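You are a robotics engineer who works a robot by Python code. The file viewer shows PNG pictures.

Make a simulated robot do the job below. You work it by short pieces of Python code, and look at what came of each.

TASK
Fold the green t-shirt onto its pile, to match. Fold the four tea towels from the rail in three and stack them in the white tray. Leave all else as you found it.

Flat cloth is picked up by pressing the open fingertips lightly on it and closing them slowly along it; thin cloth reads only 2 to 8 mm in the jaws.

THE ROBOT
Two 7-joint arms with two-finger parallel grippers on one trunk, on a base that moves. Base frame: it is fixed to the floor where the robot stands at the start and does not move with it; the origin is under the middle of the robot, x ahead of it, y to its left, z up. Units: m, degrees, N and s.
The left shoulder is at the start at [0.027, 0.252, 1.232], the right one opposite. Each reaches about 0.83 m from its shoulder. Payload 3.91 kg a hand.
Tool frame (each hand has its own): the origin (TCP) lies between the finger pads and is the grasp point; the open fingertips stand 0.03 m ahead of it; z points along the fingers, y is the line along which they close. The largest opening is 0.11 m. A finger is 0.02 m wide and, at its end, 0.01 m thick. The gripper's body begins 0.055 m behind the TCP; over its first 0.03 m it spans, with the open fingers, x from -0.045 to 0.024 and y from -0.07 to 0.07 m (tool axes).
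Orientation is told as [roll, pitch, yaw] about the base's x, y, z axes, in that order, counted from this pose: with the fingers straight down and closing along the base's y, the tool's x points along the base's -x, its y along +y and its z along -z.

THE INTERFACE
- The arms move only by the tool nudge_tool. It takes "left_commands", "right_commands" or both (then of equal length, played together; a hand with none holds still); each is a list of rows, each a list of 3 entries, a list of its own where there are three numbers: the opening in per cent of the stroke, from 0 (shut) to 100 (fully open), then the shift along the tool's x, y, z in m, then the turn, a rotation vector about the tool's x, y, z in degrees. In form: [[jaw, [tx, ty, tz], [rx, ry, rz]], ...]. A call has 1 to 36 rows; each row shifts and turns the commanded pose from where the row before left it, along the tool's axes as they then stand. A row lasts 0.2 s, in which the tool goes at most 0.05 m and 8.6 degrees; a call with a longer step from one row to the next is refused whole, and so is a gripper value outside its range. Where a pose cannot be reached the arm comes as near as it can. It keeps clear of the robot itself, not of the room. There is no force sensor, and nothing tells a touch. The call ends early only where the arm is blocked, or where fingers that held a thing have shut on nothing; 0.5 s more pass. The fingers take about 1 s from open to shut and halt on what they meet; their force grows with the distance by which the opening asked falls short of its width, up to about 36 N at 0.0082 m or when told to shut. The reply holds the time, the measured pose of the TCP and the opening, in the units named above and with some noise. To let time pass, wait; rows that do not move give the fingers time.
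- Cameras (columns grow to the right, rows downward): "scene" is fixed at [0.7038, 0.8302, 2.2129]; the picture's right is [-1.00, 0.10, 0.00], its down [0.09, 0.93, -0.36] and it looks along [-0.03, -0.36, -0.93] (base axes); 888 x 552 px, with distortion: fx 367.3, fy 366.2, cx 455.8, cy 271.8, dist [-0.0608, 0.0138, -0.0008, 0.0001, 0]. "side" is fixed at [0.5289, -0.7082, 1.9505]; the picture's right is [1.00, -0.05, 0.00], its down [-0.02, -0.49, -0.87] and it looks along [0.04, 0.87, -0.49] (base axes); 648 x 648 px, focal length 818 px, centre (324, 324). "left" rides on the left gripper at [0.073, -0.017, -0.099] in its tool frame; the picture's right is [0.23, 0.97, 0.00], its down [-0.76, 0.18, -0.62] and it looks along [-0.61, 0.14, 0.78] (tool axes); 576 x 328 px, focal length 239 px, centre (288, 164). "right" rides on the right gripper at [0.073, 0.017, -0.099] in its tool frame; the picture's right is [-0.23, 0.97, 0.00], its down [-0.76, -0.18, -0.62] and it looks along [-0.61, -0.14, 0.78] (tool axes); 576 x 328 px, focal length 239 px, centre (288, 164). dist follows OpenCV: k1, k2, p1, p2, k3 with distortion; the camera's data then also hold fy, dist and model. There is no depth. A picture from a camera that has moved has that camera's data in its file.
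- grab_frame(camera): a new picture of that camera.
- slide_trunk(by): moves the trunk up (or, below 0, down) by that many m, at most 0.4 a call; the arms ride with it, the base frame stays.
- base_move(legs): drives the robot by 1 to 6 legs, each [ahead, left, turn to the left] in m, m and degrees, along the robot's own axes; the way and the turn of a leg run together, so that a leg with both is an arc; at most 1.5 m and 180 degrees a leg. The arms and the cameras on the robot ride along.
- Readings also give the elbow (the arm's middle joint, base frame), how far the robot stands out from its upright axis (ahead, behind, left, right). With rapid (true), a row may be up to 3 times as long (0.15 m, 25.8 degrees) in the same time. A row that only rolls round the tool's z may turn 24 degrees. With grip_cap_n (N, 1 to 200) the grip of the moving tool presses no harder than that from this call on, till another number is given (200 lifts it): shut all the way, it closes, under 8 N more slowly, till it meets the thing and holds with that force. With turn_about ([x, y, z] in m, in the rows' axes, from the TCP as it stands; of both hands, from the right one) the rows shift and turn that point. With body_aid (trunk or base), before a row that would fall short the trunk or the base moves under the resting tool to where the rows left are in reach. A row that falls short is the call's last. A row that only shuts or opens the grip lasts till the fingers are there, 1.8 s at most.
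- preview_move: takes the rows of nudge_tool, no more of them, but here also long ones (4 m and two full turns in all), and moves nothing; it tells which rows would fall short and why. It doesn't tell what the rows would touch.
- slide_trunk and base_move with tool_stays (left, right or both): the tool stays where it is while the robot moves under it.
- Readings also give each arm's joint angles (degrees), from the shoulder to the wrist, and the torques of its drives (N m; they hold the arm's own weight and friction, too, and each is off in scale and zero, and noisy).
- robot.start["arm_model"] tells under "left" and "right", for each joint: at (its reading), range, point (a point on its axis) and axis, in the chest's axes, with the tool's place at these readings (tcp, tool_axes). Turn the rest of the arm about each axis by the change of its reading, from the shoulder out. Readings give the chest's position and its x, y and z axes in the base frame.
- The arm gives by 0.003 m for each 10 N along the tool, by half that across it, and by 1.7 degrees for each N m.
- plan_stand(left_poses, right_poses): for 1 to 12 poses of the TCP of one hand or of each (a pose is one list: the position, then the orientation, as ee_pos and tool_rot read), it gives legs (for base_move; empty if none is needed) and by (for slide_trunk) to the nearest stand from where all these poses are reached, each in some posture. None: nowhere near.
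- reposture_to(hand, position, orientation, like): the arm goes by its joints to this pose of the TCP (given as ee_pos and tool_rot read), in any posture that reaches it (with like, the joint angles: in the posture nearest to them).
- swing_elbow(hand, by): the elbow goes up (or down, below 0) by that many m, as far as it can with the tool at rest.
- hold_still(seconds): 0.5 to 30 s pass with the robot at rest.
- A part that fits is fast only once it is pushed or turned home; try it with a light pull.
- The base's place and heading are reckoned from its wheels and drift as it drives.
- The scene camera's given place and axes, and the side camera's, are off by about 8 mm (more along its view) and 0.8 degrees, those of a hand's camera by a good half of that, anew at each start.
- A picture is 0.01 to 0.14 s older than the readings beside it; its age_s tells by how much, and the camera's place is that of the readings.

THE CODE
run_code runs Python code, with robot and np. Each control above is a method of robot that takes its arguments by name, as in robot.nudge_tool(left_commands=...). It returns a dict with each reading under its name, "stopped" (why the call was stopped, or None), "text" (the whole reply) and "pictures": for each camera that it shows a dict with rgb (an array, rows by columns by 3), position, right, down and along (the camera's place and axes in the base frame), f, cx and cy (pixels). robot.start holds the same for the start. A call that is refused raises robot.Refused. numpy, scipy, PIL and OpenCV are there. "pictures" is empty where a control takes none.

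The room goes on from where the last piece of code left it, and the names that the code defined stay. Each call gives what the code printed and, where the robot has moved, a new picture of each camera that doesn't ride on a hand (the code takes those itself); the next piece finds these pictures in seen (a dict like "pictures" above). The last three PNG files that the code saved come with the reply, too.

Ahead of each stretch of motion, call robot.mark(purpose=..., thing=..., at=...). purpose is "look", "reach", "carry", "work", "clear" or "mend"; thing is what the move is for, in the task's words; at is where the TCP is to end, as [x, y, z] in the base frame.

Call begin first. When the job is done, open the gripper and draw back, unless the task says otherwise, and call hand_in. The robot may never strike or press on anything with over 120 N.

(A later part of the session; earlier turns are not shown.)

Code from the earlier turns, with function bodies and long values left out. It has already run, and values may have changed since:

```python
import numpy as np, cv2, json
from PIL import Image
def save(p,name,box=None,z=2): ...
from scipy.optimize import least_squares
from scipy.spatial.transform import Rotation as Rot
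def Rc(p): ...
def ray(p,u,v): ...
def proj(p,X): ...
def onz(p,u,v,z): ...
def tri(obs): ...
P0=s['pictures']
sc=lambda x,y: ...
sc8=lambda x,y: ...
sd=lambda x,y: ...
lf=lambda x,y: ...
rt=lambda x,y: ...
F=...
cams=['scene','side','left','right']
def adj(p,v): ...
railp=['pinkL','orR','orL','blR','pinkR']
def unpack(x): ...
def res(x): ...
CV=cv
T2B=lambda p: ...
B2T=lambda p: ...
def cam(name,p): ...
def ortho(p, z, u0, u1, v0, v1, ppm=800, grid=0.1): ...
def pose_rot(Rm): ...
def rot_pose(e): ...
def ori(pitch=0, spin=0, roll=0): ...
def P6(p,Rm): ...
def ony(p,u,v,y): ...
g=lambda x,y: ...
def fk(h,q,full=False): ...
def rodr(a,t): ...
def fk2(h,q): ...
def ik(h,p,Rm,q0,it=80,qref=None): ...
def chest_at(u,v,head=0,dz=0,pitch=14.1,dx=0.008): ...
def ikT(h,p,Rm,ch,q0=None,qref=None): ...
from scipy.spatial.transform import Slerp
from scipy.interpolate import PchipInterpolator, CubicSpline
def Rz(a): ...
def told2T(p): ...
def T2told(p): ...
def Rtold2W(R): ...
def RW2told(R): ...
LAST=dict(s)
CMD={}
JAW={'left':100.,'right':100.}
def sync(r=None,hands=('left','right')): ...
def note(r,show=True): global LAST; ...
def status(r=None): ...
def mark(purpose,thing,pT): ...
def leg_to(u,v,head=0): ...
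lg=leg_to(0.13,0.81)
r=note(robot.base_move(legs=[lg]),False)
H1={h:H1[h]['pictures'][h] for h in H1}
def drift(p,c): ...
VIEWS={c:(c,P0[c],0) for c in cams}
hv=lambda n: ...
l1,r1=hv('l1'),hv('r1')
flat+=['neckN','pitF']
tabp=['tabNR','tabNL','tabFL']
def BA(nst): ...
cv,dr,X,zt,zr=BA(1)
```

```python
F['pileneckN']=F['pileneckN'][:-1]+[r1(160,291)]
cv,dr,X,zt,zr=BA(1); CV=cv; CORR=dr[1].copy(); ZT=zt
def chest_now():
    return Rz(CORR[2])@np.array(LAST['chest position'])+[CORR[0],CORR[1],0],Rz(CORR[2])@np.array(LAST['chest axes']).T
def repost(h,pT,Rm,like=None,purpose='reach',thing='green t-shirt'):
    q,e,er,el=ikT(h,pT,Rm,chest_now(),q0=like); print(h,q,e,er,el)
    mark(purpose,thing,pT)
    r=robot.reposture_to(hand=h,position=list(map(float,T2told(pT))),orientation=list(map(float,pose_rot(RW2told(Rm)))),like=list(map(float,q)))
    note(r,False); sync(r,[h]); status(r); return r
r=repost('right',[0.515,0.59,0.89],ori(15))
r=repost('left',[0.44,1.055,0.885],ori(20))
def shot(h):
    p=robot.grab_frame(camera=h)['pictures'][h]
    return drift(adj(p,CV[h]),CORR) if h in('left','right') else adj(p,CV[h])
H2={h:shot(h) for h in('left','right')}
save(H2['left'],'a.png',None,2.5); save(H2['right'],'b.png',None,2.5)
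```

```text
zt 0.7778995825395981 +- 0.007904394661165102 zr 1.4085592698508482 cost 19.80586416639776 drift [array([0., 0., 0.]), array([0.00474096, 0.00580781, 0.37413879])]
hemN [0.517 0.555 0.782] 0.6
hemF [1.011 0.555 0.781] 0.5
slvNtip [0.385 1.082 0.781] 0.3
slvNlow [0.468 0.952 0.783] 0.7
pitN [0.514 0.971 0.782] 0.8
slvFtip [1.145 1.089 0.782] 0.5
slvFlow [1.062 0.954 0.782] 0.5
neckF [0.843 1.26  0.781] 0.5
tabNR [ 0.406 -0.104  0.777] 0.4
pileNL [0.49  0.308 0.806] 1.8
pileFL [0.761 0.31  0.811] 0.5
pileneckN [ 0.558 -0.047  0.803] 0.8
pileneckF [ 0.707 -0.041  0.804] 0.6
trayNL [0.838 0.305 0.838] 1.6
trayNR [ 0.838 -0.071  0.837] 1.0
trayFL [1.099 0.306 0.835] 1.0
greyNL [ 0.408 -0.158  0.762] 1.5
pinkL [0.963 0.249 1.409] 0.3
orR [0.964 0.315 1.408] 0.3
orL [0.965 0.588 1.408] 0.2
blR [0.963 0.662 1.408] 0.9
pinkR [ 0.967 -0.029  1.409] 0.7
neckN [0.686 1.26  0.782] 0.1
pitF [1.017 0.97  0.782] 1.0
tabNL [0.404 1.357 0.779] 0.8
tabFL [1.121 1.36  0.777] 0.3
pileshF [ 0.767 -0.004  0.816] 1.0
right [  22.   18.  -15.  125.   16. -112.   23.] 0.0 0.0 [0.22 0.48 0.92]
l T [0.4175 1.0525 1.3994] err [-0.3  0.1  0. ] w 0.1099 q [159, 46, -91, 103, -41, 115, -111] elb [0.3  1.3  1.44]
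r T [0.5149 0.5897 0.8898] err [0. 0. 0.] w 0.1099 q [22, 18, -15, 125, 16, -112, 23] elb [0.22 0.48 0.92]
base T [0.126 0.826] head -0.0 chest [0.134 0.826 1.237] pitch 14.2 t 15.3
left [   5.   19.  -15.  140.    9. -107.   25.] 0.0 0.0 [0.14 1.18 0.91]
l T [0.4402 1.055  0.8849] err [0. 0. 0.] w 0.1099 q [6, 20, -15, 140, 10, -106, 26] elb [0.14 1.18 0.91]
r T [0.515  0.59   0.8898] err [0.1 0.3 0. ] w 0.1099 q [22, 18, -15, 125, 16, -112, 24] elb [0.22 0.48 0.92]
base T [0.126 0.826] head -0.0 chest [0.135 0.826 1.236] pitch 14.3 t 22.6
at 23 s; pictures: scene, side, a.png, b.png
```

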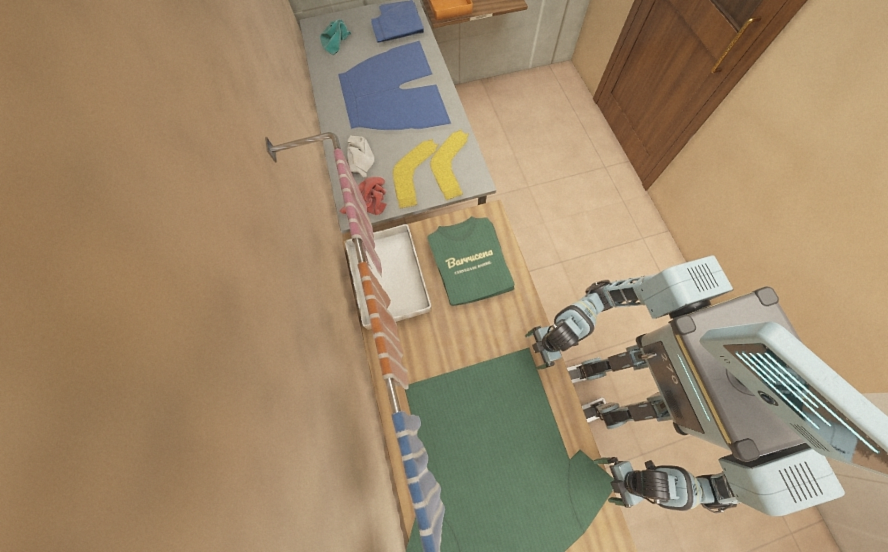

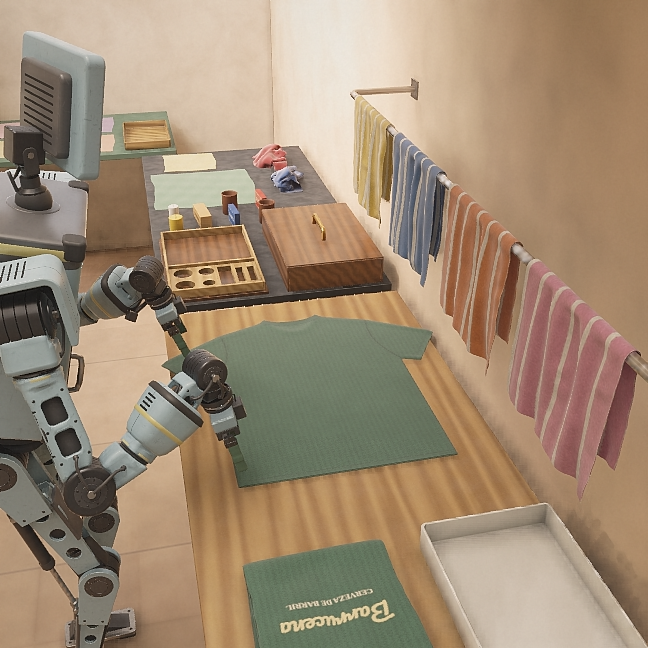

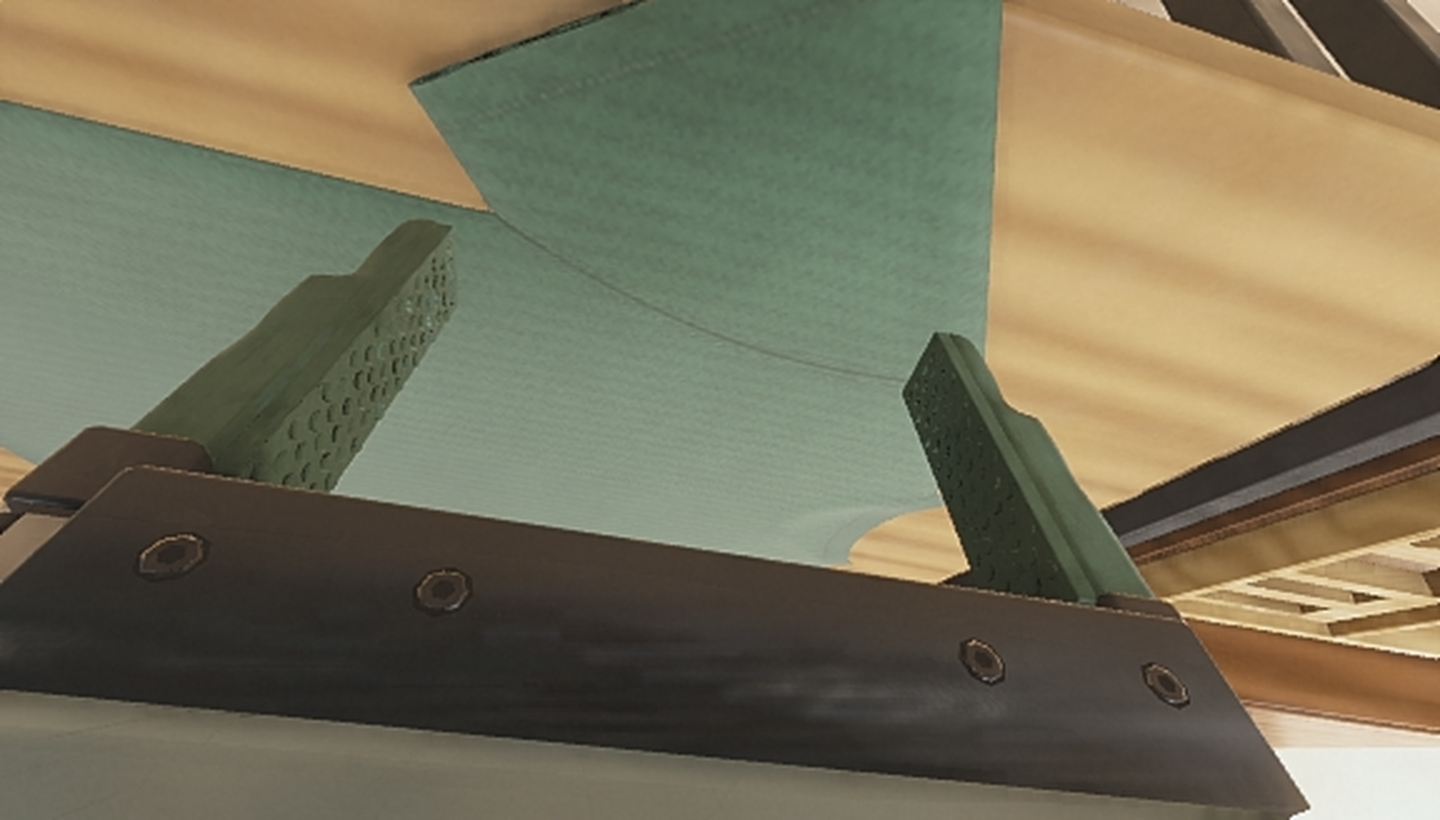

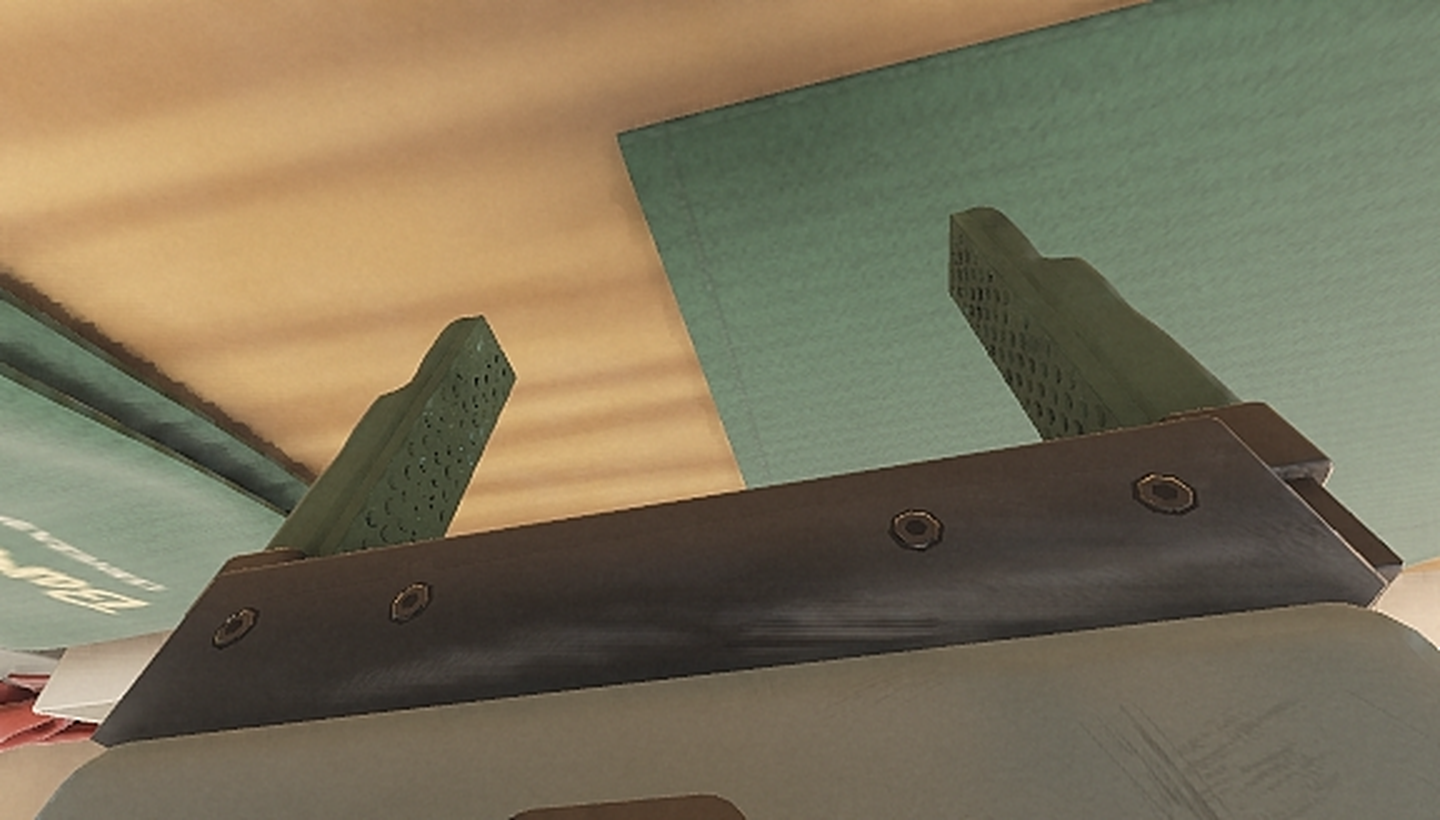

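```python
def hpx(x,y): return x/2.5-.5,y/2.5-.5
for z in (0.772,0.782,0.792):
    print(z,'hem',np.round(B2T(onz(H2['right'],*hpx(618,134),z)),4),'slvlow',np.round(B2T(onz(H2['left'],*hpx(411,84),z)),4),'pit',np.round(B2T(onz(H2['left'],*hpx(497,213),z)),4))
def toolpose(h):
    return T2B(told2T(LAST[h+'_ee_pos'])),Rtold2W(rot_pose(LAST[h+'_tool_rot']))
for h in('left','right'):
    p,R=toolpose(h)
    pts=[p+R@[x,y,0.03] for y in(-0.055,0.055) for x in (0.01,-0.01)]
    print(h,np.round((proj(H2[h],pts)+.5)*2.5))
save(H2['left'],'a.png',(130,70,400,190),5); save(H2['right'],'b.png',(140,60,430,190),5)
```

```text
0.772 hem [0.5247 0.5559 0.772 ] slvlow [0.4663 0.952  0.772 ] pit [0.5131 0.9741 0.772 ]
0.782 hem [0.5198 0.5582 0.782 ] slvlow [0.4591 0.9568 0.782 ] pit [0.5033 0.9776 0.782 ]
0.792 hem [0.5148 0.5605 0.792 ] slvlow [0.4519 0.9616 0.792 ] pit [0.4935 0.9812 0.792 ]
left [[487. 236.]
 [488. 312.]
 [937. 330.]
 [904. 392.]]
right [[507. 293.]
 [540. 358.]
 [963. 191.]
 [962. 272.]]
at 23 s; pictures: a.png, b.png
```

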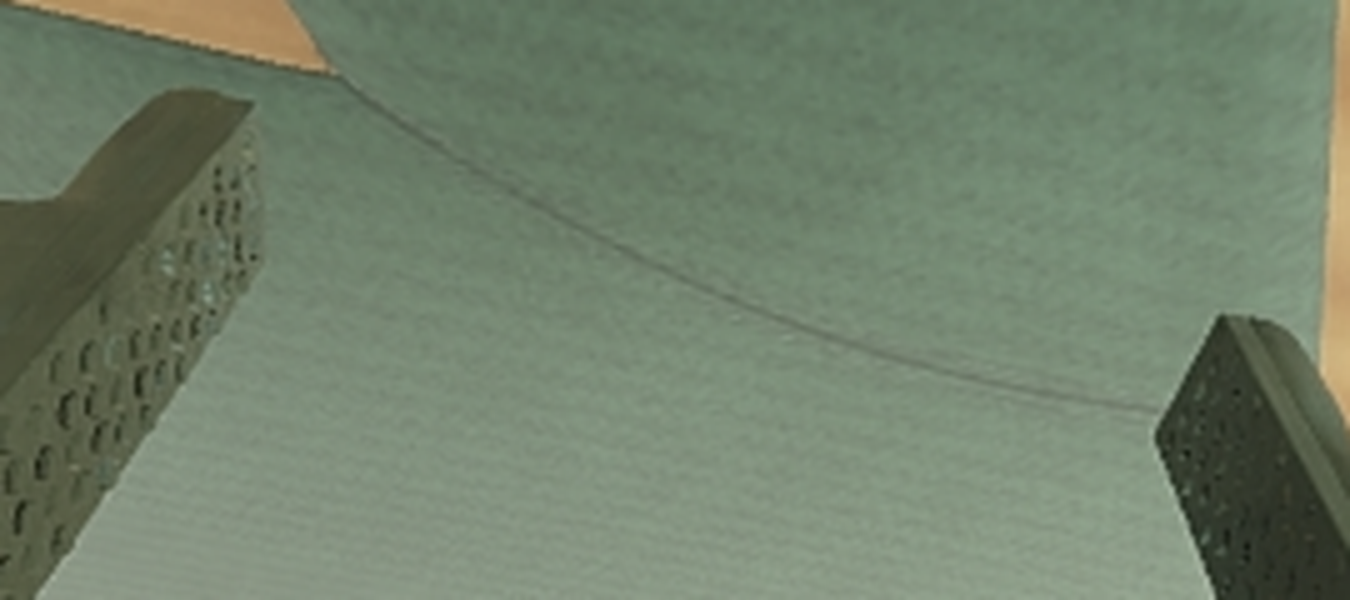

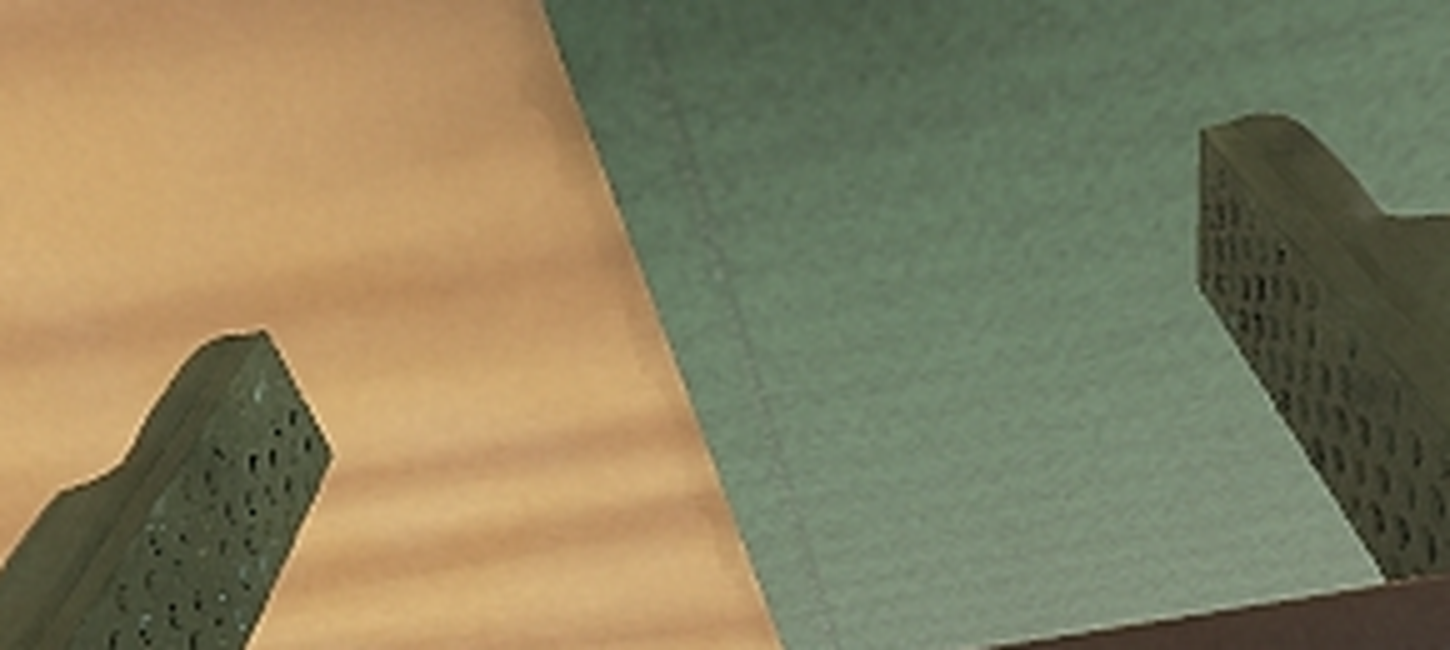

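```python
raw={h:robot.grab_frame(camera=h)['pictures'][h] for h in('left','right')}
TP={h:(np.array(LAST[h+'_ee_pos']),rot_pose(LAST[h+'_tool_rot'])) for h in raw}
VIEWS['l2']=('left',raw['left'],1); VIEWS['r2']=('right',raw['right'],1)
l2,r2=hv('l2'),hv('r2')
F['hemN']+=[r2(618,134)]; F['slvNlow']+=[l2(411,84)]; F['pitN']+=[l2(497,213)]
TIPS={'left':[(130+254/5,70+102/5),(130+263/5,70+260/5),(130+1223/5,70+315/5),(130+1154/5,70+434/5)],
      'right':[(140+265/5,60+329/5),(140+333/5,60+457/5),(140+1199/5,60+130/5),(140+1199/5,60+289/5)]}
def BA2(nst):
    names=list(F); hvw=[k for k in VIEWS if VIEWS[k][0] in('left','right')]
    n0=24+3*nst; n1=n0+3*len(hvw)
    def unp(x):
        return {c:x[6*i:6*i+6] for i,c in enumerate(cams)},[np.zeros(3)]+list(x[24:n0].reshape(-1,3)),dict(zip(hvw,x[n0:n1].reshape(-1,3))),dict(zip(names,x[n1:-5].reshape(-1,3))),x[-5:-2],x[-2],x[-1]
    def views(cv,dr,off):
        Qv={k:drift(adj(p,cv[c]),dr[i]) for k,(c,p,i) in VIEWS.items()}
        for k in hvw: Qv[k]['position']=Qv[k]['position']+off[k]
        return Qv
    def res(x):
        cv,dr,off,X,fg,zt,zr=unp(x); Qv=views(cv,dr,off); r=[]
        for k in names:
            w=1/0.7 if k in flat+tabp else 1/1.8
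            for c,u,v in F[k]: r+=list((proj(Qv[c],X[k])[0]-[u,v])*w)
        for k in flat: r.append((X[k][2]-zt-0.004)/0.002)
        for k in tabp: r.append((X[k][2]-zt)/0.002)
        for k in railp: r.append((X[k][2]-zr)/0.003)
        for c in cams:
            sp,sr=(0.007,0.6) if c in('scene','side') else (0.004,0.4)
            r+=list(cv[c][:3]/np.array([sp,sp,sp*1.5]))+list(cv[c][3:]/sr)
        for d in dr[1:]: r+=list(d/[0.012,0.012,0.7])
        for k in hvw: r+=list(off[k]/0.002)
        for h in TIPS:
            p,R=TP[h]; pts=[p+R@[sx*(0.01+fg[0]),sy*(0.055+fg[1]),0.03+fg[2]] for sy in(-1,1) for sx in(1,-1)]
            r+=list(((proj(adj(raw[h],cv[h]),pts)-(np.array(TIPS[h])-.5))/0.6).ravel())
        r+=list(fg/0.001)
        return np.array(r)
    Qv={k:adj(p,CV[c]) for k,(c,p,i) in VIEWS.items()}
    x0=np.r_[np.concatenate([CV[c] for c in cams]),np.zeros(n1-24),np.concatenate([tri([(Qv[c],u,v) for c,u,v in F[k]])[0] for k in names]),0,0,0,0.78,1.41]
    o=least_squares(res,x0,loss='soft_l1',x_scale='jac'); cv,dr,off,X,fg,zt,zr=unp(o.x)
    C=np.linalg.inv(o.jac.T@o.jac); print('zt',zt,'+-',np.sqrt(C[-2,-2]),'zr',zr,'cost',o.cost,'drift',dr,'fg',fg,{k:np.round(v*1000,1) for k,v in off.items()})
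    Qv=views(cv,dr,off)
    for k in names: print(k,np.round(B2T(X[k]),3),np.round(max(np.abs(proj(Qv[c],X[k])[0]-[u,v]).max() for c,u,v in F[k]),1),end='; ')
    print(); print(np.round(res(o.x)[-19:-3]*.6,1))
    return cv,dr,X,zt,zr
cv,dr,X,zt,zr=BA2(1)
for c in cams: print(c,np.round(cv[c],4))
```

```text
zt 0.7680436698164307 +- 0.004041789578037628 zr 1.4047908570092158 cost 26.614071300874684 drift [array([0., 0., 0.]), array([0.00188648, 0.00884211, 0.37805998])] fg [-0.00027189  0.00066607 -0.0001905 ] {'left': array([-1.5, -0.5, -0.2]), 'right': array([ 1.6, -0. ,  0.1]), 'l1': array([-1.4,  1.5,  0.7]), 'r1': array([ 1. ,  0.8, -0.6]), 'l2': array([ 1. , -0.5,  0.6]), 'r2': array([-0.6, -1.5, -0.2])}
hemN [0.518 0.564 0.772] 1.0; hemF [1.015 0.566 0.772] 0.6; slvNtip [0.383 1.094 0.771] 0.3; slvNlow [0.467 0.962 0.774] 0.9; pitN [0.514 0.983 0.772] 0.9; slvFtip [1.148 1.103 0.772] 0.7; slvFlow [1.065 0.968 0.772] 0.6; neckF [0.843 1.274 0.772] 0.5; tabNR [ 0.409 -0.099  0.768] 0.4; pileNL [0.492 0.316 0.797] 1.4; pileFL [0.764 0.318 0.802] 0.5; pileneckN [ 0.562 -0.041  0.795] 0.6; pileneckF [ 0.712 -0.034  0.796] 0.5; trayNL [0.841 0.313 0.829] 1.9; trayNR [ 0.843 -0.064  0.829] 0.8; trayFL [1.104 0.315 0.827] 0.6; greyNL [ 0.412 -0.153  0.753] 1.6; pinkL [0.966 0.256 1.405] 0.4; orR [0.967 0.321 1.405] 0.4; orL [0.966 0.595 1.405] 0.4; blR [0.965 0.669 1.404] 1.1; pinkR [ 0.971 -0.023  1.406] 0.9; neckN [0.686 1.273 0.772] 0.1; pitF [1.02  0.983 0.772] 1.1; tabNL [0.402 1.37  0.769] 0.8; tabFL [1.123 1.376 0.767] 0.3; pileshF [0.771 0.003 0.808] 1.0; 
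[ 0.2  0.1 -0.1  0.3 -0.2 -1.2  0.1  0.2 -0.1  0.3  0.1 -0.1  0.2  0.1
 -0.1 -0.3]
scene [ 0.0049  0.0067  0.0063 -0.9926 -0.2249  0.4269]
side [ 0.0024  0.0016  0.0034 -0.4438 -0.3262 -0.2015]
left [ 0.0042 -0.001   0.0066 -0.5349  0.6001  0.0653]
right [ 0.0031  0.0035  0.0028 -0.3287  0.0045 -0.2079]
at 23 s; pictures: none, as the robot has not moved
```

```python
CV=cv; CORR=dr[1].copy(); ZT=zt
OPEN=0.11
def tip2tcp(tipT,Rw): return np.asarray(tipT,float)-B2T(Rw[:,2])*0.03
def cur(h):
    p,R=CMD[h]; Rw=Rtold2W(R); return told2T(p)+B2T(Rw[:,2])*0.03,Rw
def tipnow(h):
    Rw=Rtold2W(rot_pose(LAST[h+'_tool_rot'])); return told2T(LAST[h+'_ee_pos'])+B2T(Rw[:,2])*0.03
def path(h,wps,ns):
    """wps: list of (tip in table axes, R world, opening in m or None); ns: rows for each leg. Smooth through the points."""
    p0,R0=cur(h); P=[p0];Rs=[R0];J=[JAW[h]]
    for w in wps:
        P.append(P[-1] if w[0] is None else np.asarray(w[0],float)); Rs.append(Rs[-1] if w[1] is None else w[1]); J.append(J[-1] if w[2] is None else 100*w[2]/OPEN)
    t=np.r_[0,np.cumsum(ns)]; tt=np.arange(1,t[-1]+1)
    Pi=PchipInterpolator(t,np.array(P))(tt) if len(t)>2 else P[0]+np.outer(tt/t[-1],P[1]-P[0])
    Ri=Slerp(t,Rot.from_matrix(np.array(Rs)))(tt).as_matrix(); Ji=np.interp(tt,t,J)
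    return list(zip(Pi,Ri,Ji))
def torows(h,seq,start=None):
    p,R=start or CMD[h]; rows=[]; poses=[]
    for tip,Rw,j in seq:
        pn=T2told(tip2tcp(tip,Rw)); Rn=RW2told(Rw)
        t=R.T@(pn-p); rv=np.degrees(Rot.from_matrix(R.T@Rn).as_rotvec())
        rows.append([float(np.clip(j,0,100)),[float(x) for x in t],[float(x) for x in rv]]); p,R=pn,Rn; poses.append((p,R))
    return rows,poses
def play(L=None,R=None,preview=False,show=True,**kw):
    seqs={h:q for h,q in(('left',L),('right',R)) if q is not None}
    rp={h:torows(h,q) for h,q in seqs.items()}; n=len(list(seqs.values())[0])
    mt=max(np.linalg.norm(r[1]) for h in rp for r in rp[h][0]); mr=max(np.linalg.norm(r[2]) for h in rp for r in rp[h][0])
    if preview:
        print('rows',n,'max step',round(mt,4),round(mr,1))
        r=robot.preview_move(**{h+'_commands':rp[h][0][:36] for h in rp}); print(r['text']); return r
    assert mt<=0.05 and mr<=8.6,(mt,mr)
    for i in range(0,n,36):
        r=robot.nudge_tool(**{h+'_commands':rp[h][0][i:i+36] for h in rp},**kw); note(r,False)
        k=min(i+36,n)-1
        for h in rp: CMD[h]=rp[h][1][k]; JAW[h]=rp[h][0][k][0]
        if r['stopped']: print(r['text']); status(r); sync(r,list(rp)); return r
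    if show: status(r)
    return r
def go(L=None,R=None,ns=None,**kw):
    return play(path('left',L,ns) if L else None,path('right',R,ns) if R else None,**kw)
def tq():
    for h in('left','right'): print(h[0],'tip',np.round(tipnow(h),4),'tq',LAST[h+'_joint torques'])
mark('reach','green t-shirt',[0.42,1.075,0.80])
r=go([([0.431,1.075,0.783],ori(15),0.05)],[([0.534,0.602,0.782],ori(10),0.05)],[5]); tq(); print(r['pictures'].keys())
def hands(z=2.5):
    H={h:shot(h) for h in('left','right')}
    save(np.vstack([H['left']['rgb'],H['right']['rgb']]),'a.png',None,2); return H
H3=hands()
```

```text
l T [0.4236 1.0754 0.8125] err [0.3 0.5 0.5] w 0.0504 q [0, 22, -14, 130, 11, -96, 24] elb [0.1  1.2  0.92]
r T [0.5291 0.6017 0.8162] err [ 0.4 -0.3  4.7] w 0.0497 q [22, 16, -18, 110, 15, -102, 22] elb [0.22 0.49 0.92]
base T [0.124 0.829] head -0.0 chest [0.132 0.829 1.236] pitch 14.2 t 24.5
l tip [0.4313 1.0754 0.7835] tq [5.21, 3.26, 0.56, 7.21, -0.09, 0.18, 0.01]
r tip [0.5344 0.6017 0.7867] tq [6.52, 0.92, -0.07, 3.59, 0.31, 0.24, -0.04]
dict_keys([])
at 25 s; pictures: scene, side, a.png
```

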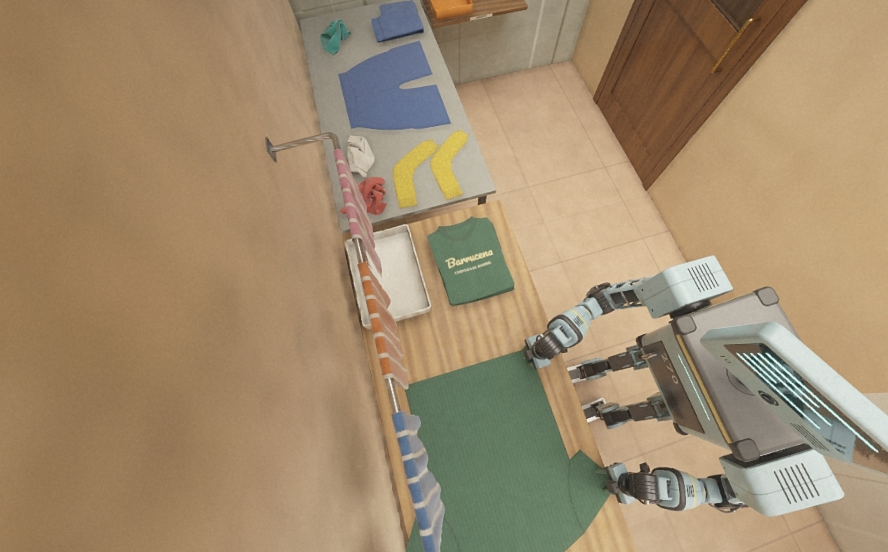

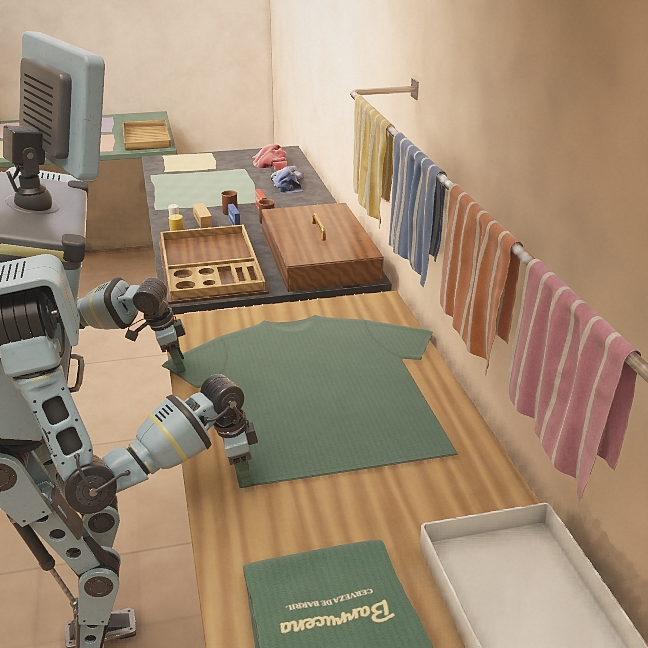

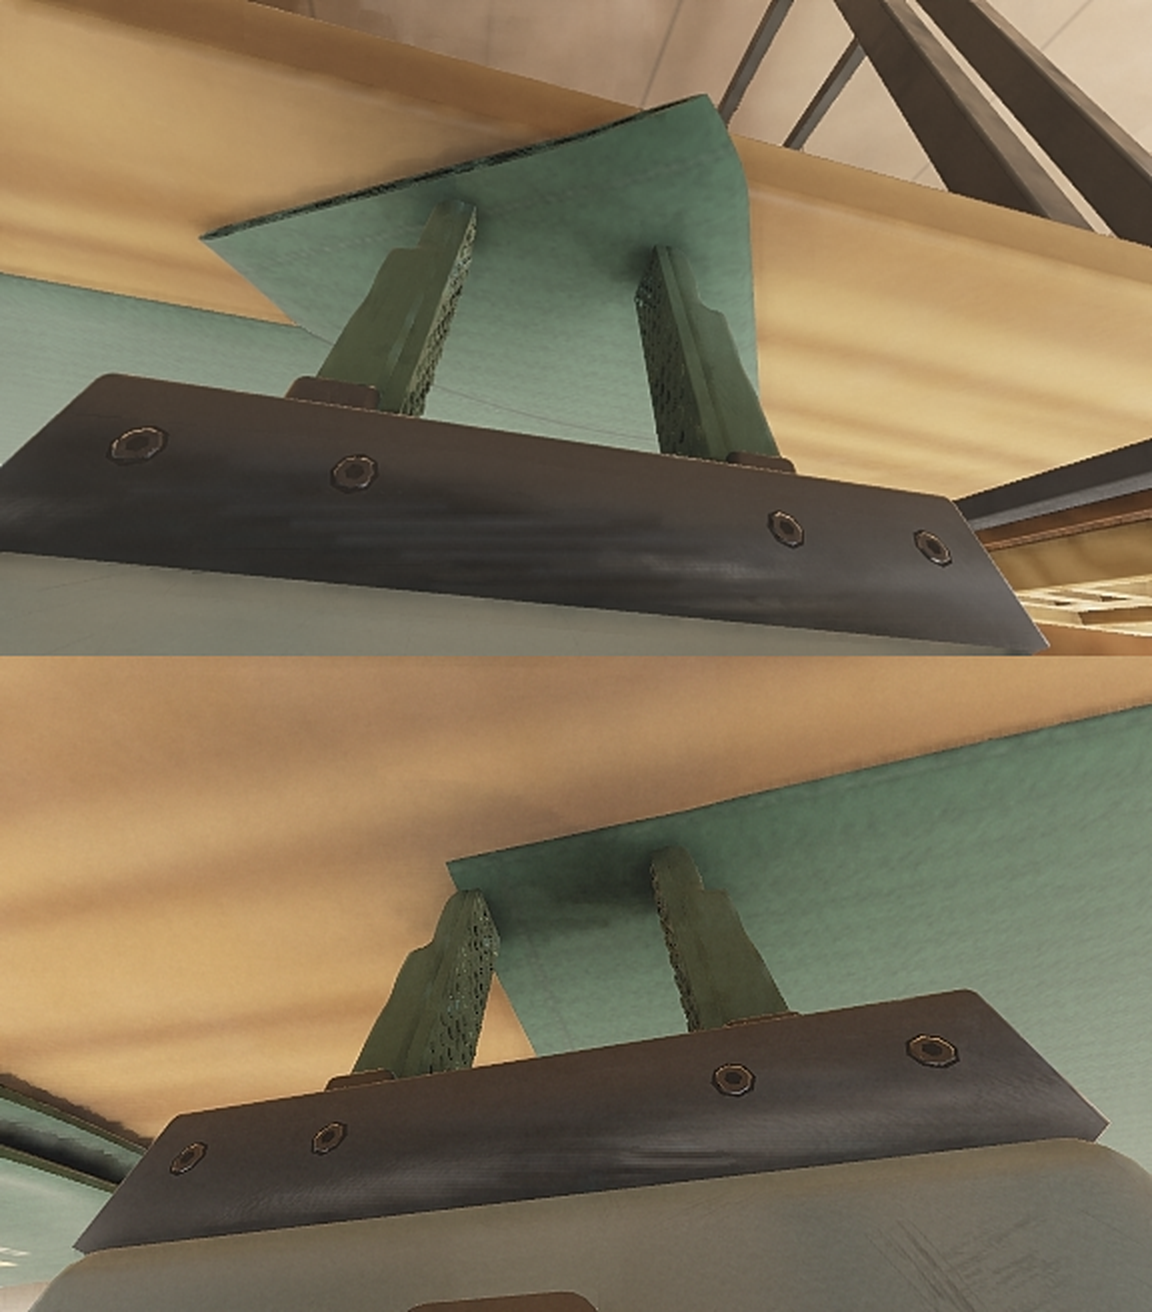

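```python
r=go([([0.431,1.075,0.781],None,None)],[([0.534,0.602,0.7845],None,None)],[1]); tq()
```

```text
l T [0.4235 1.0754 0.8109] err [0.2 0.5 0.9] w 0.0504 q [-1, 22, -14, 130, 11, -96, 24] elb [0.1  1.2  0.92]
r T [0.5289 0.6017 0.8163] err [ 0.2 -0.3  2.3] w 0.0497 q [22, 16, -18, 111, 15, -102, 22] elb [0.22 0.49 0.92]
base T [0.124 0.829] head -0.0 chest [0.132 0.829 1.236] pitch 14.3 t 25.3
l tip [0.4312 1.0754 0.7819] tq [5.33, 2.91, 0.72, 7.89, -0.29, 0.18, 0.01]
r tip [0.5343 0.6017 0.7868] tq [7.54, 1.51, 0.35, 3.95, 0.21, 0.13, 0.02]
at 25 s; pictures: scene, side
```

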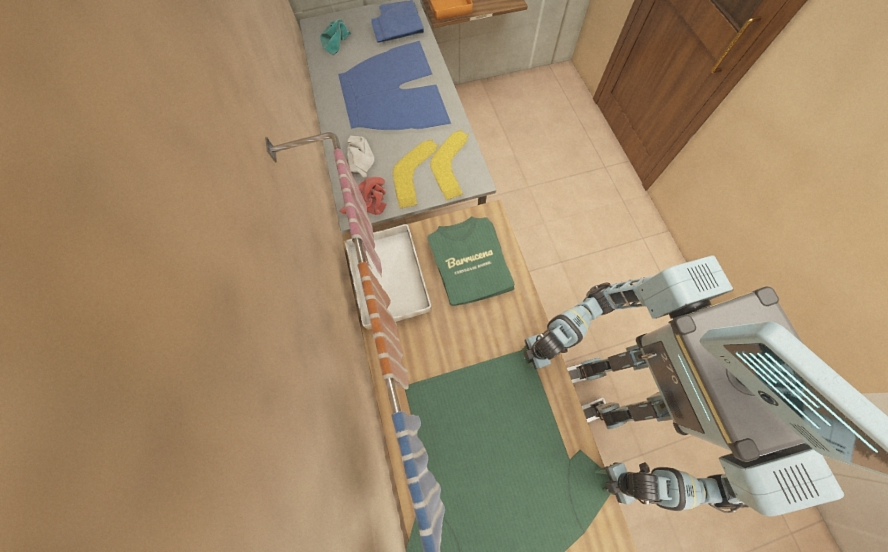

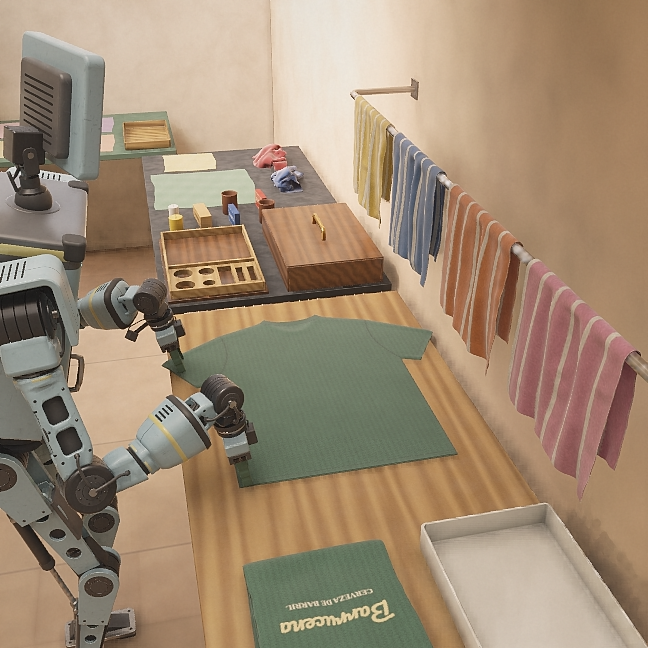

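```python
r=go([([0.431,1.075,0.778],None,None)],None,[1]); tq()
```

```text
l T [0.4238 1.0754 0.8099] err [0.5 0.5 2.9] w 0.0504 q [-1, 22, -14, 130, 11, -95, 24] elb [0.1  1.2  0.92]
r T [0.5289 0.6016 0.8163] err [ 0.2 -0.4  2.3] w 0.0497 q [22, 16, -18, 111, 15, -102, 22] elb [0.22 0.49 0.92]
base T [0.124 0.829] head -0.0 chest [0.132 0.829 1.236] pitch 14.2 t 25.7
l tip [0.4316 1.0754 0.7809] tq [3.76, 2.69, -0.18, 5.94, -0.12, 0.26, 0.02]
r tip [0.5343 0.6016 0.7868] tq [7.47, 1.32, 0.76, 4.68, 0.2, 0.07, -0.01]
at 26 s; pictures: scene, side
```

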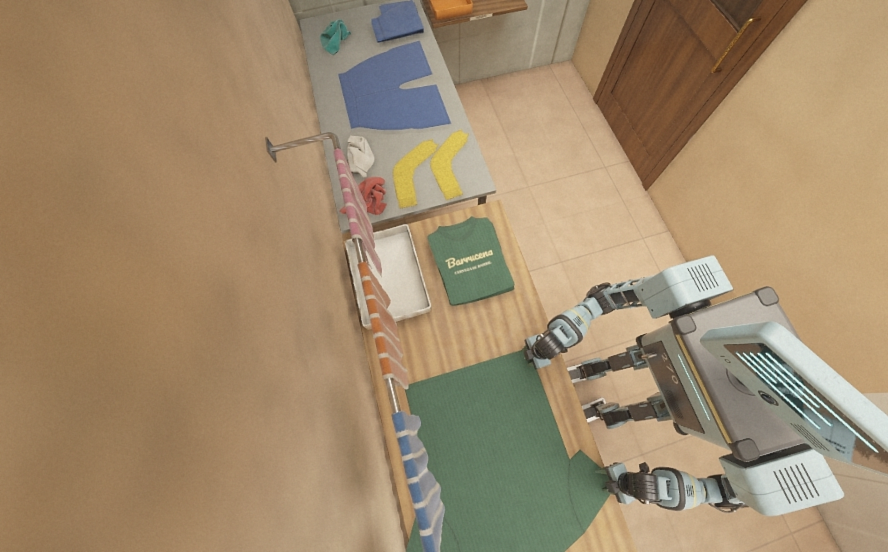

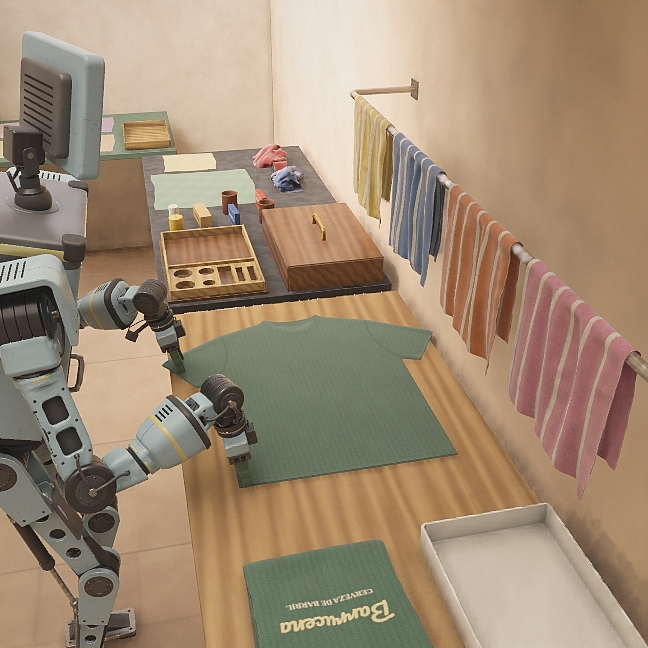

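```python
r=go([([0.431,1.067,0.7785],None,0.0),(None,None,0.0)],[([0.534,0.624,0.7845],None,0.0),(None,None,0.0)],[8,2]); tq()
H=hands()
```

```text
l T [0.4237 1.0669 0.8098] err [ 0.5 -0.   2.3] w 0.0036 q [0, 21, -15, 130, 10, -96, 25] elb [0.1  1.19 0.92]
r T [0.5295 0.6238 0.8165] err [ 0.8 -0.1  2.5] w 0.0036 q [23, 14, -20, 110, 12, -103, 24] elb [0.23 0.51 0.91]
base T [0.124 0.829] head -0.0 chest [0.132 0.829 1.236] pitch 14.3 t 28.2
l tip [0.4315 1.0669 0.7808] tq [4.26, 2.35, -0.23, 6.15, -0.04, 0.02, 0.01]
r tip [0.5348 0.6236 0.787 ] tq [7.5, -0.06, 0.46, 5.06, 0.44, 0.1, -0.01]
at 28 s; pictures: scene, side, a.png
```

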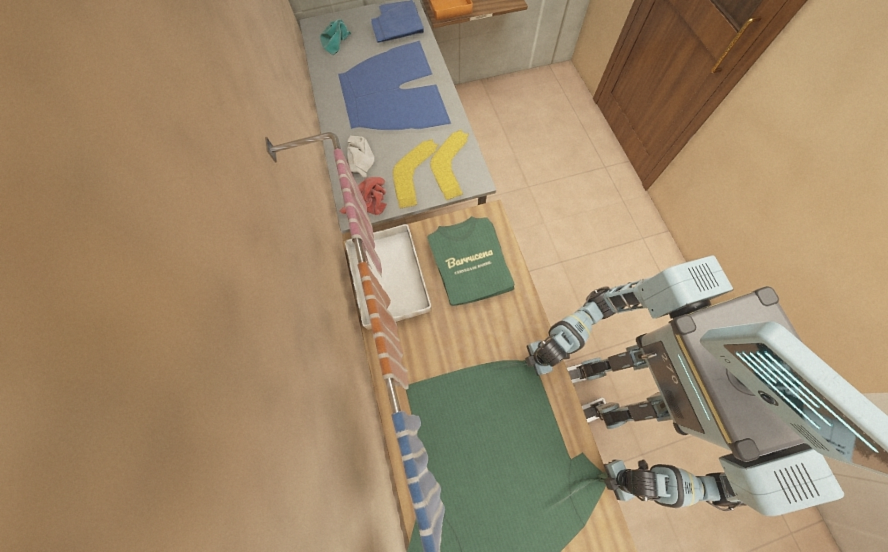

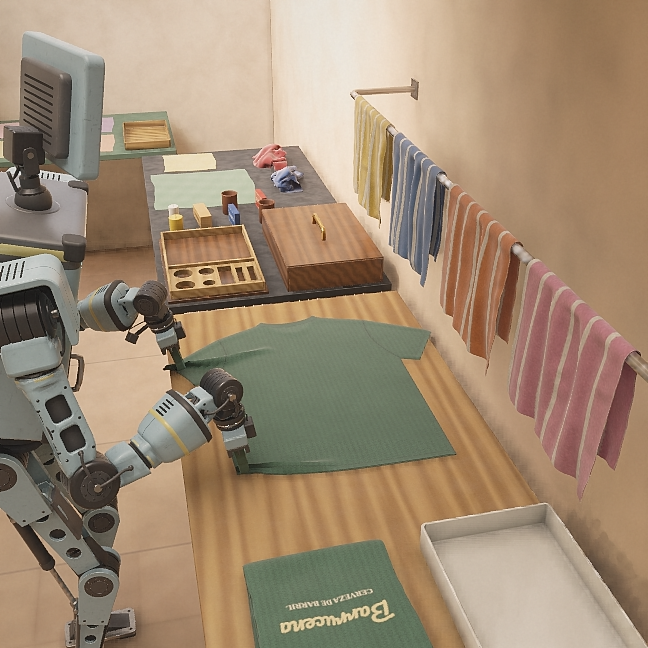

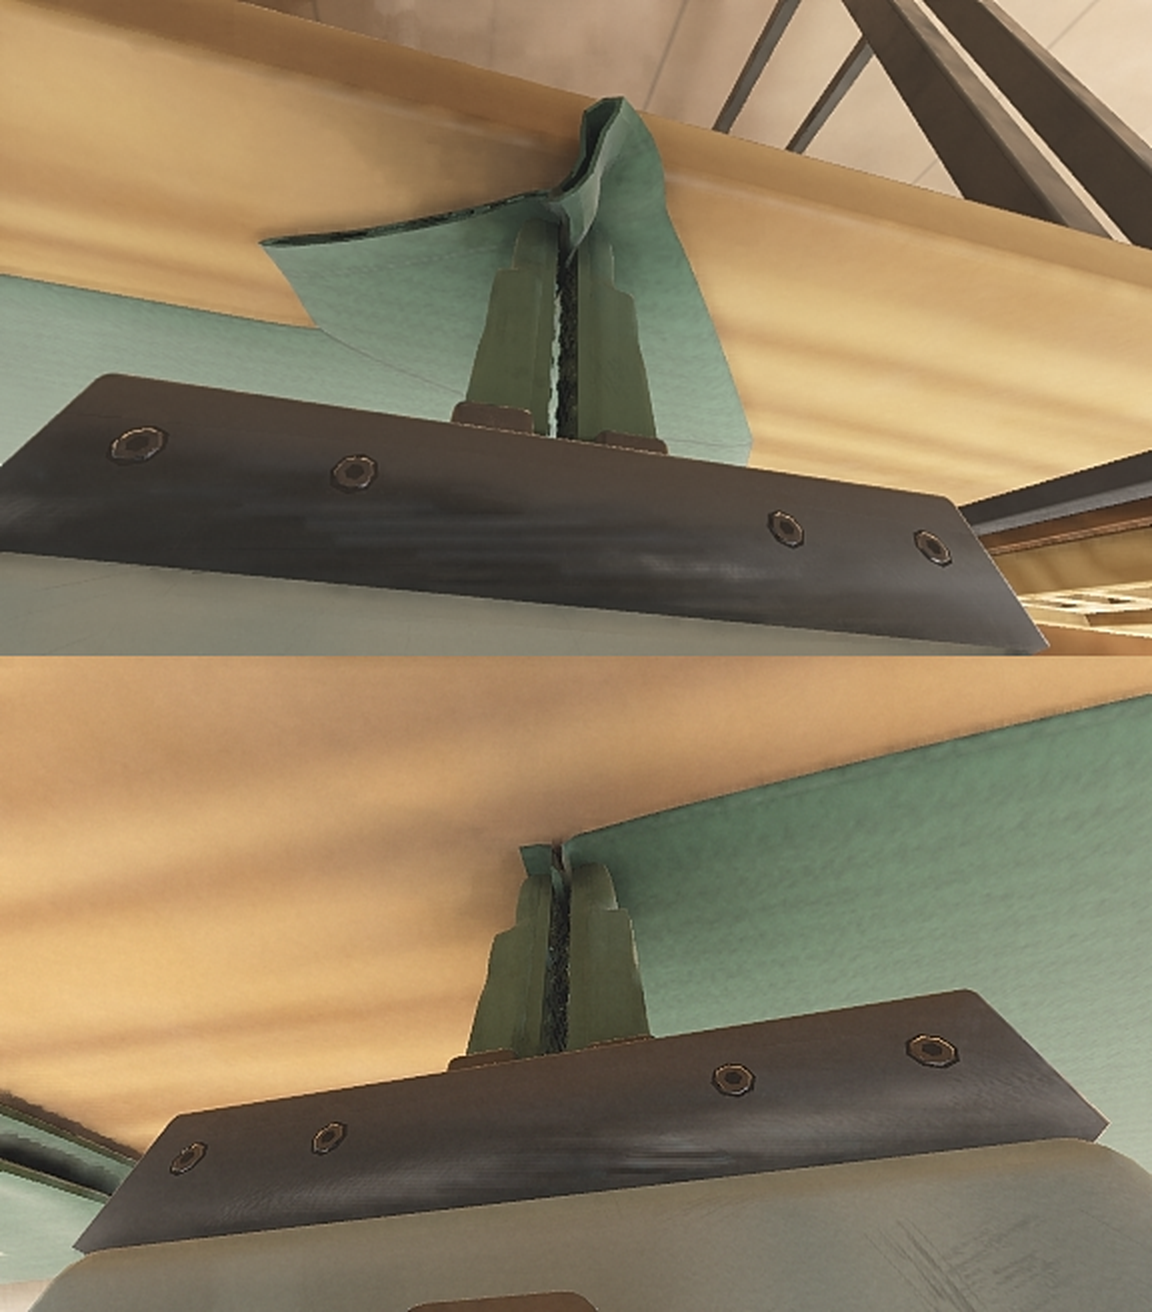

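```python
import inspect
_ls=least_squares
def least_squares(f,x0,**k):
    return _ls(lambda x:np.r_[f(x),[(x[-2]-0.7785)/0.0015]*3],x0,**k)
cv,dr,X,zt,zr=BA2(1)
least_squares=_ls
CV=cv; CORR=dr[1].copy(); ZT=zt
for c in cams: print(c,np.round(cv[c],4))
def maps(z=0.783,u0=0.35,u1=1.2,v0=0.35,v1=1.45,ppm=900,which=('side','scene'),names=('b.png','c.png')):
    S={c:shot(c) for c in which}
    for c,n in zip(which,names): Image.fromarray(ortho(S[c],z,u0,u1,v0,v1,ppm)).save(n)
    return S
S=maps(); tq()
```

```text
zt 0.7781207677106758 +- 0.0008932322024581352 zr 1.4074430386436818 cost 29.37420040494794 drift [array([0., 0., 0.]), array([0.00376054, 0.00241764, 0.35909585])] fg [-2.86285897e-05  2.11714674e-03 -4.48513667e-04] {'left': array([-1.6, -0.6,  0.2]), 'right': array([2.3, 0. , 0.2]), 'l1': array([-2.9,  1. ,  0.9]), 'r1': array([ 0.2,  0.8, -0.4]), 'l2': array([ 2.9, -1.5,  3. ]), 'r2': array([-0.1, -0.4, -0. ])}
hemN [0.514 0.561 0.782] 0.9; hemF [1.006 0.562 0.782] 0.6; slvNtip [0.38  1.086 0.781] 0.3; slvNlow [0.463 0.956 0.784] 0.7; pitN [0.51  0.976 0.781] 0.9; slvFtip [1.138 1.095 0.782] 0.6; slvFlow [1.055 0.96  0.782] 0.6; neckF [0.836 1.264 0.782] 0.4; tabNR [ 0.406 -0.097  0.778] 0.4; pileNL [0.487 0.314 0.807] 1.5; pileFL [0.758 0.317 0.811] 0.5; pileneckN [ 0.557 -0.04   0.804] 0.7; pileneckF [ 0.706 -0.033  0.805] 0.5; trayNL [0.835 0.312 0.838] 1.9; trayNR [ 0.836 -0.062  0.838] 0.8; trayFL [1.095 0.314 0.835] 0.7; greyNL [ 0.408 -0.151  0.763] 1.6; pinkL [0.96  0.256 1.408] 0.5; orR [0.96  0.321 1.407] 0.5; orL [0.96  0.592 1.407] 0.5; blR [0.958 0.666 1.407] 1.2; pinkR [ 0.964 -0.022  1.408] 0.8; neckN [0.68  1.264 0.782] 0.1; pitF [1.011 0.976 0.782] 1.1; tabNL [0.399 1.36  0.779] 0.8; tabFL [1.113 1.365 0.777] 0.3; pileshF [0.765 0.004 0.817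] 1.0; 
[ 0.3  0.1 -0.1  0.3 -0.2 -1.2  0.1  0.2 -0.1  0.3  0.  -0.1  0.2  0.1
 -0.1 -0.4]
scene [ 0.0075  0.0054  0.0103 -0.858  -0.1116  0.3775]
side [ 2.000e-04  4.000e-04  9.700e-03 -3.919e-01 -3.997e-01 -1.453e-01]
left [ 4.300e-03 -2.000e-04  2.700e-03 -4.890e-01  5.872e-01  7.230e-02]
right [ 0.0032  0.0047 -0.0011 -0.2001  0.0137 -0.203 ]
l tip [0.4325 1.0601 0.7808] tq [4.26, 2.35, -0.23, 6.15, -0.04, 0.02, 0.01]
r tip [0.5357 0.6168 0.787 ] tq [7.5, -0.06, 0.46, 5.06, 0.44, 0.1, -0.01]
at 28 s; pictures: b.png, c.png
```

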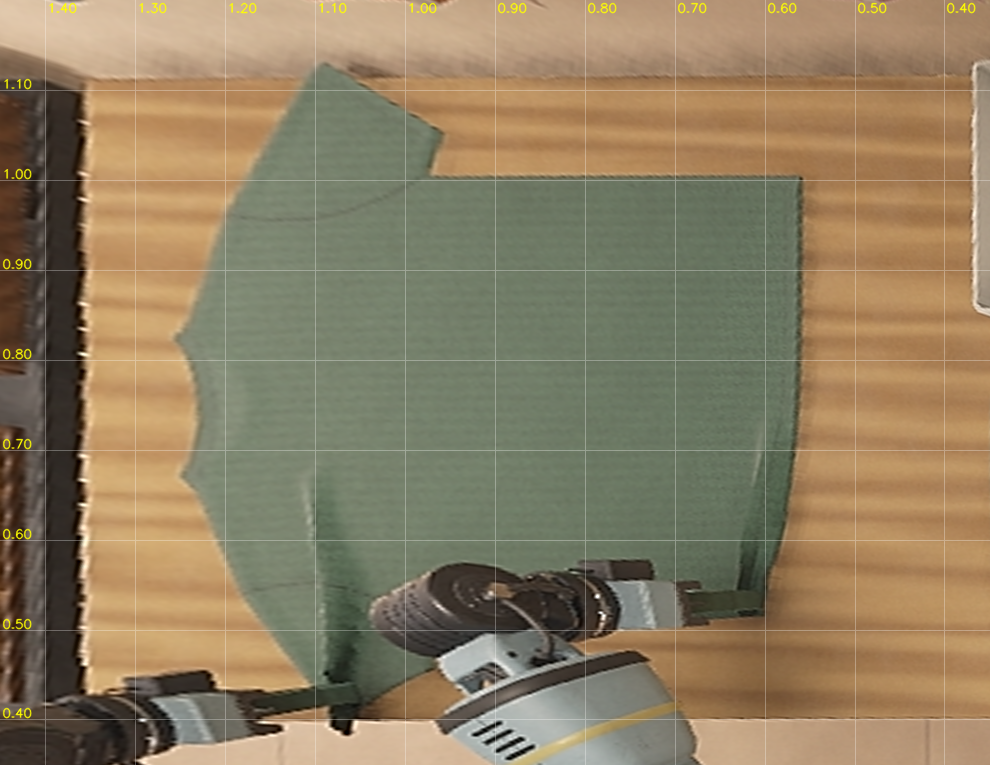

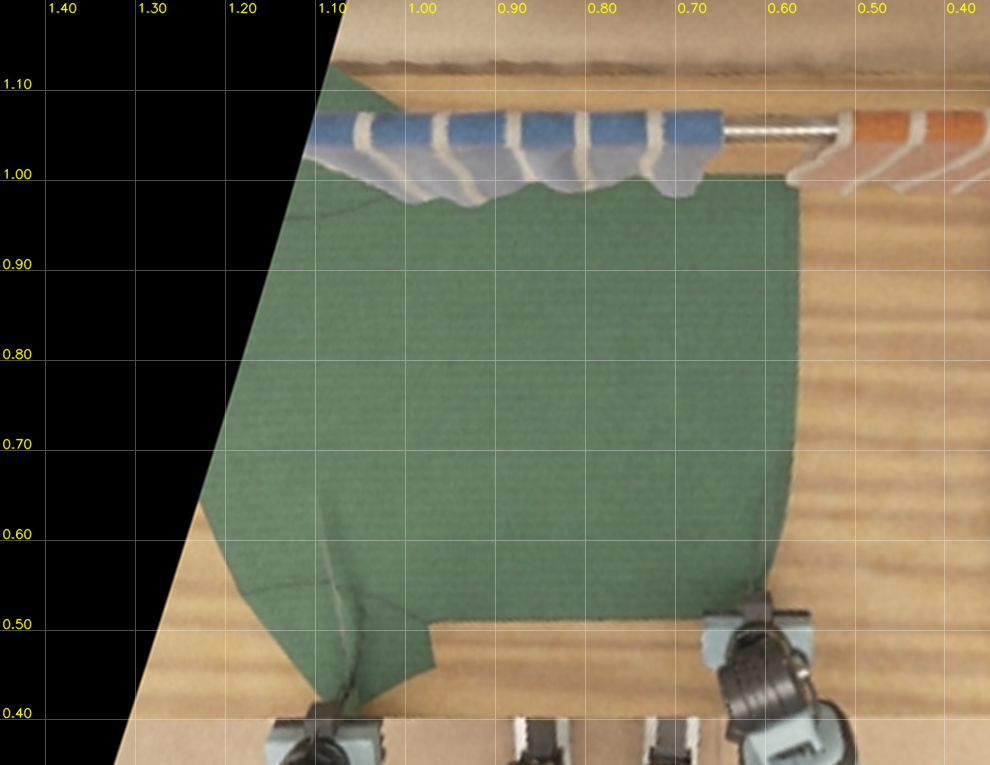

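```python
def arc(p0,p1,hgt,angs,z0=None):
    p0=np.array(p0,float);p1=np.array(p1,float); out=[]
    for a in np.radians(angs):
        f=(1-np.cos(a))/2; p=p0+(p1-p0)*f; p[2]=p0[2]+(p1[2]-p0[2])*a/np.pi+hgt*np.sin(a); out.append(p)
    return out
angs=np.linspace(0,180,21)[1:]
pl=arc([0.432,1.060,0.781],[0.792,1.066,0.803],0.165,angs); pr=arc([0.535,0.617,0.787],[0.702,0.612,0.803],0.078,angs)
pitL=np.interp(angs,[0,40,90,180],[15,22,22,20]); pitR=np.interp(angs,[0,60,120,180],[10,10,5,0])
SL=[(p,ori(a),0) for p,a in zip(pl,pitL)]; SR=[(p,ori(a),0) for p,a in zip(pr,pitR)]
r=play(SL,SR,preview=True)
```

```text
rows 20 max step 0.0292 1.6
every row is in reach
at 28 s; pictures: scene, side
```

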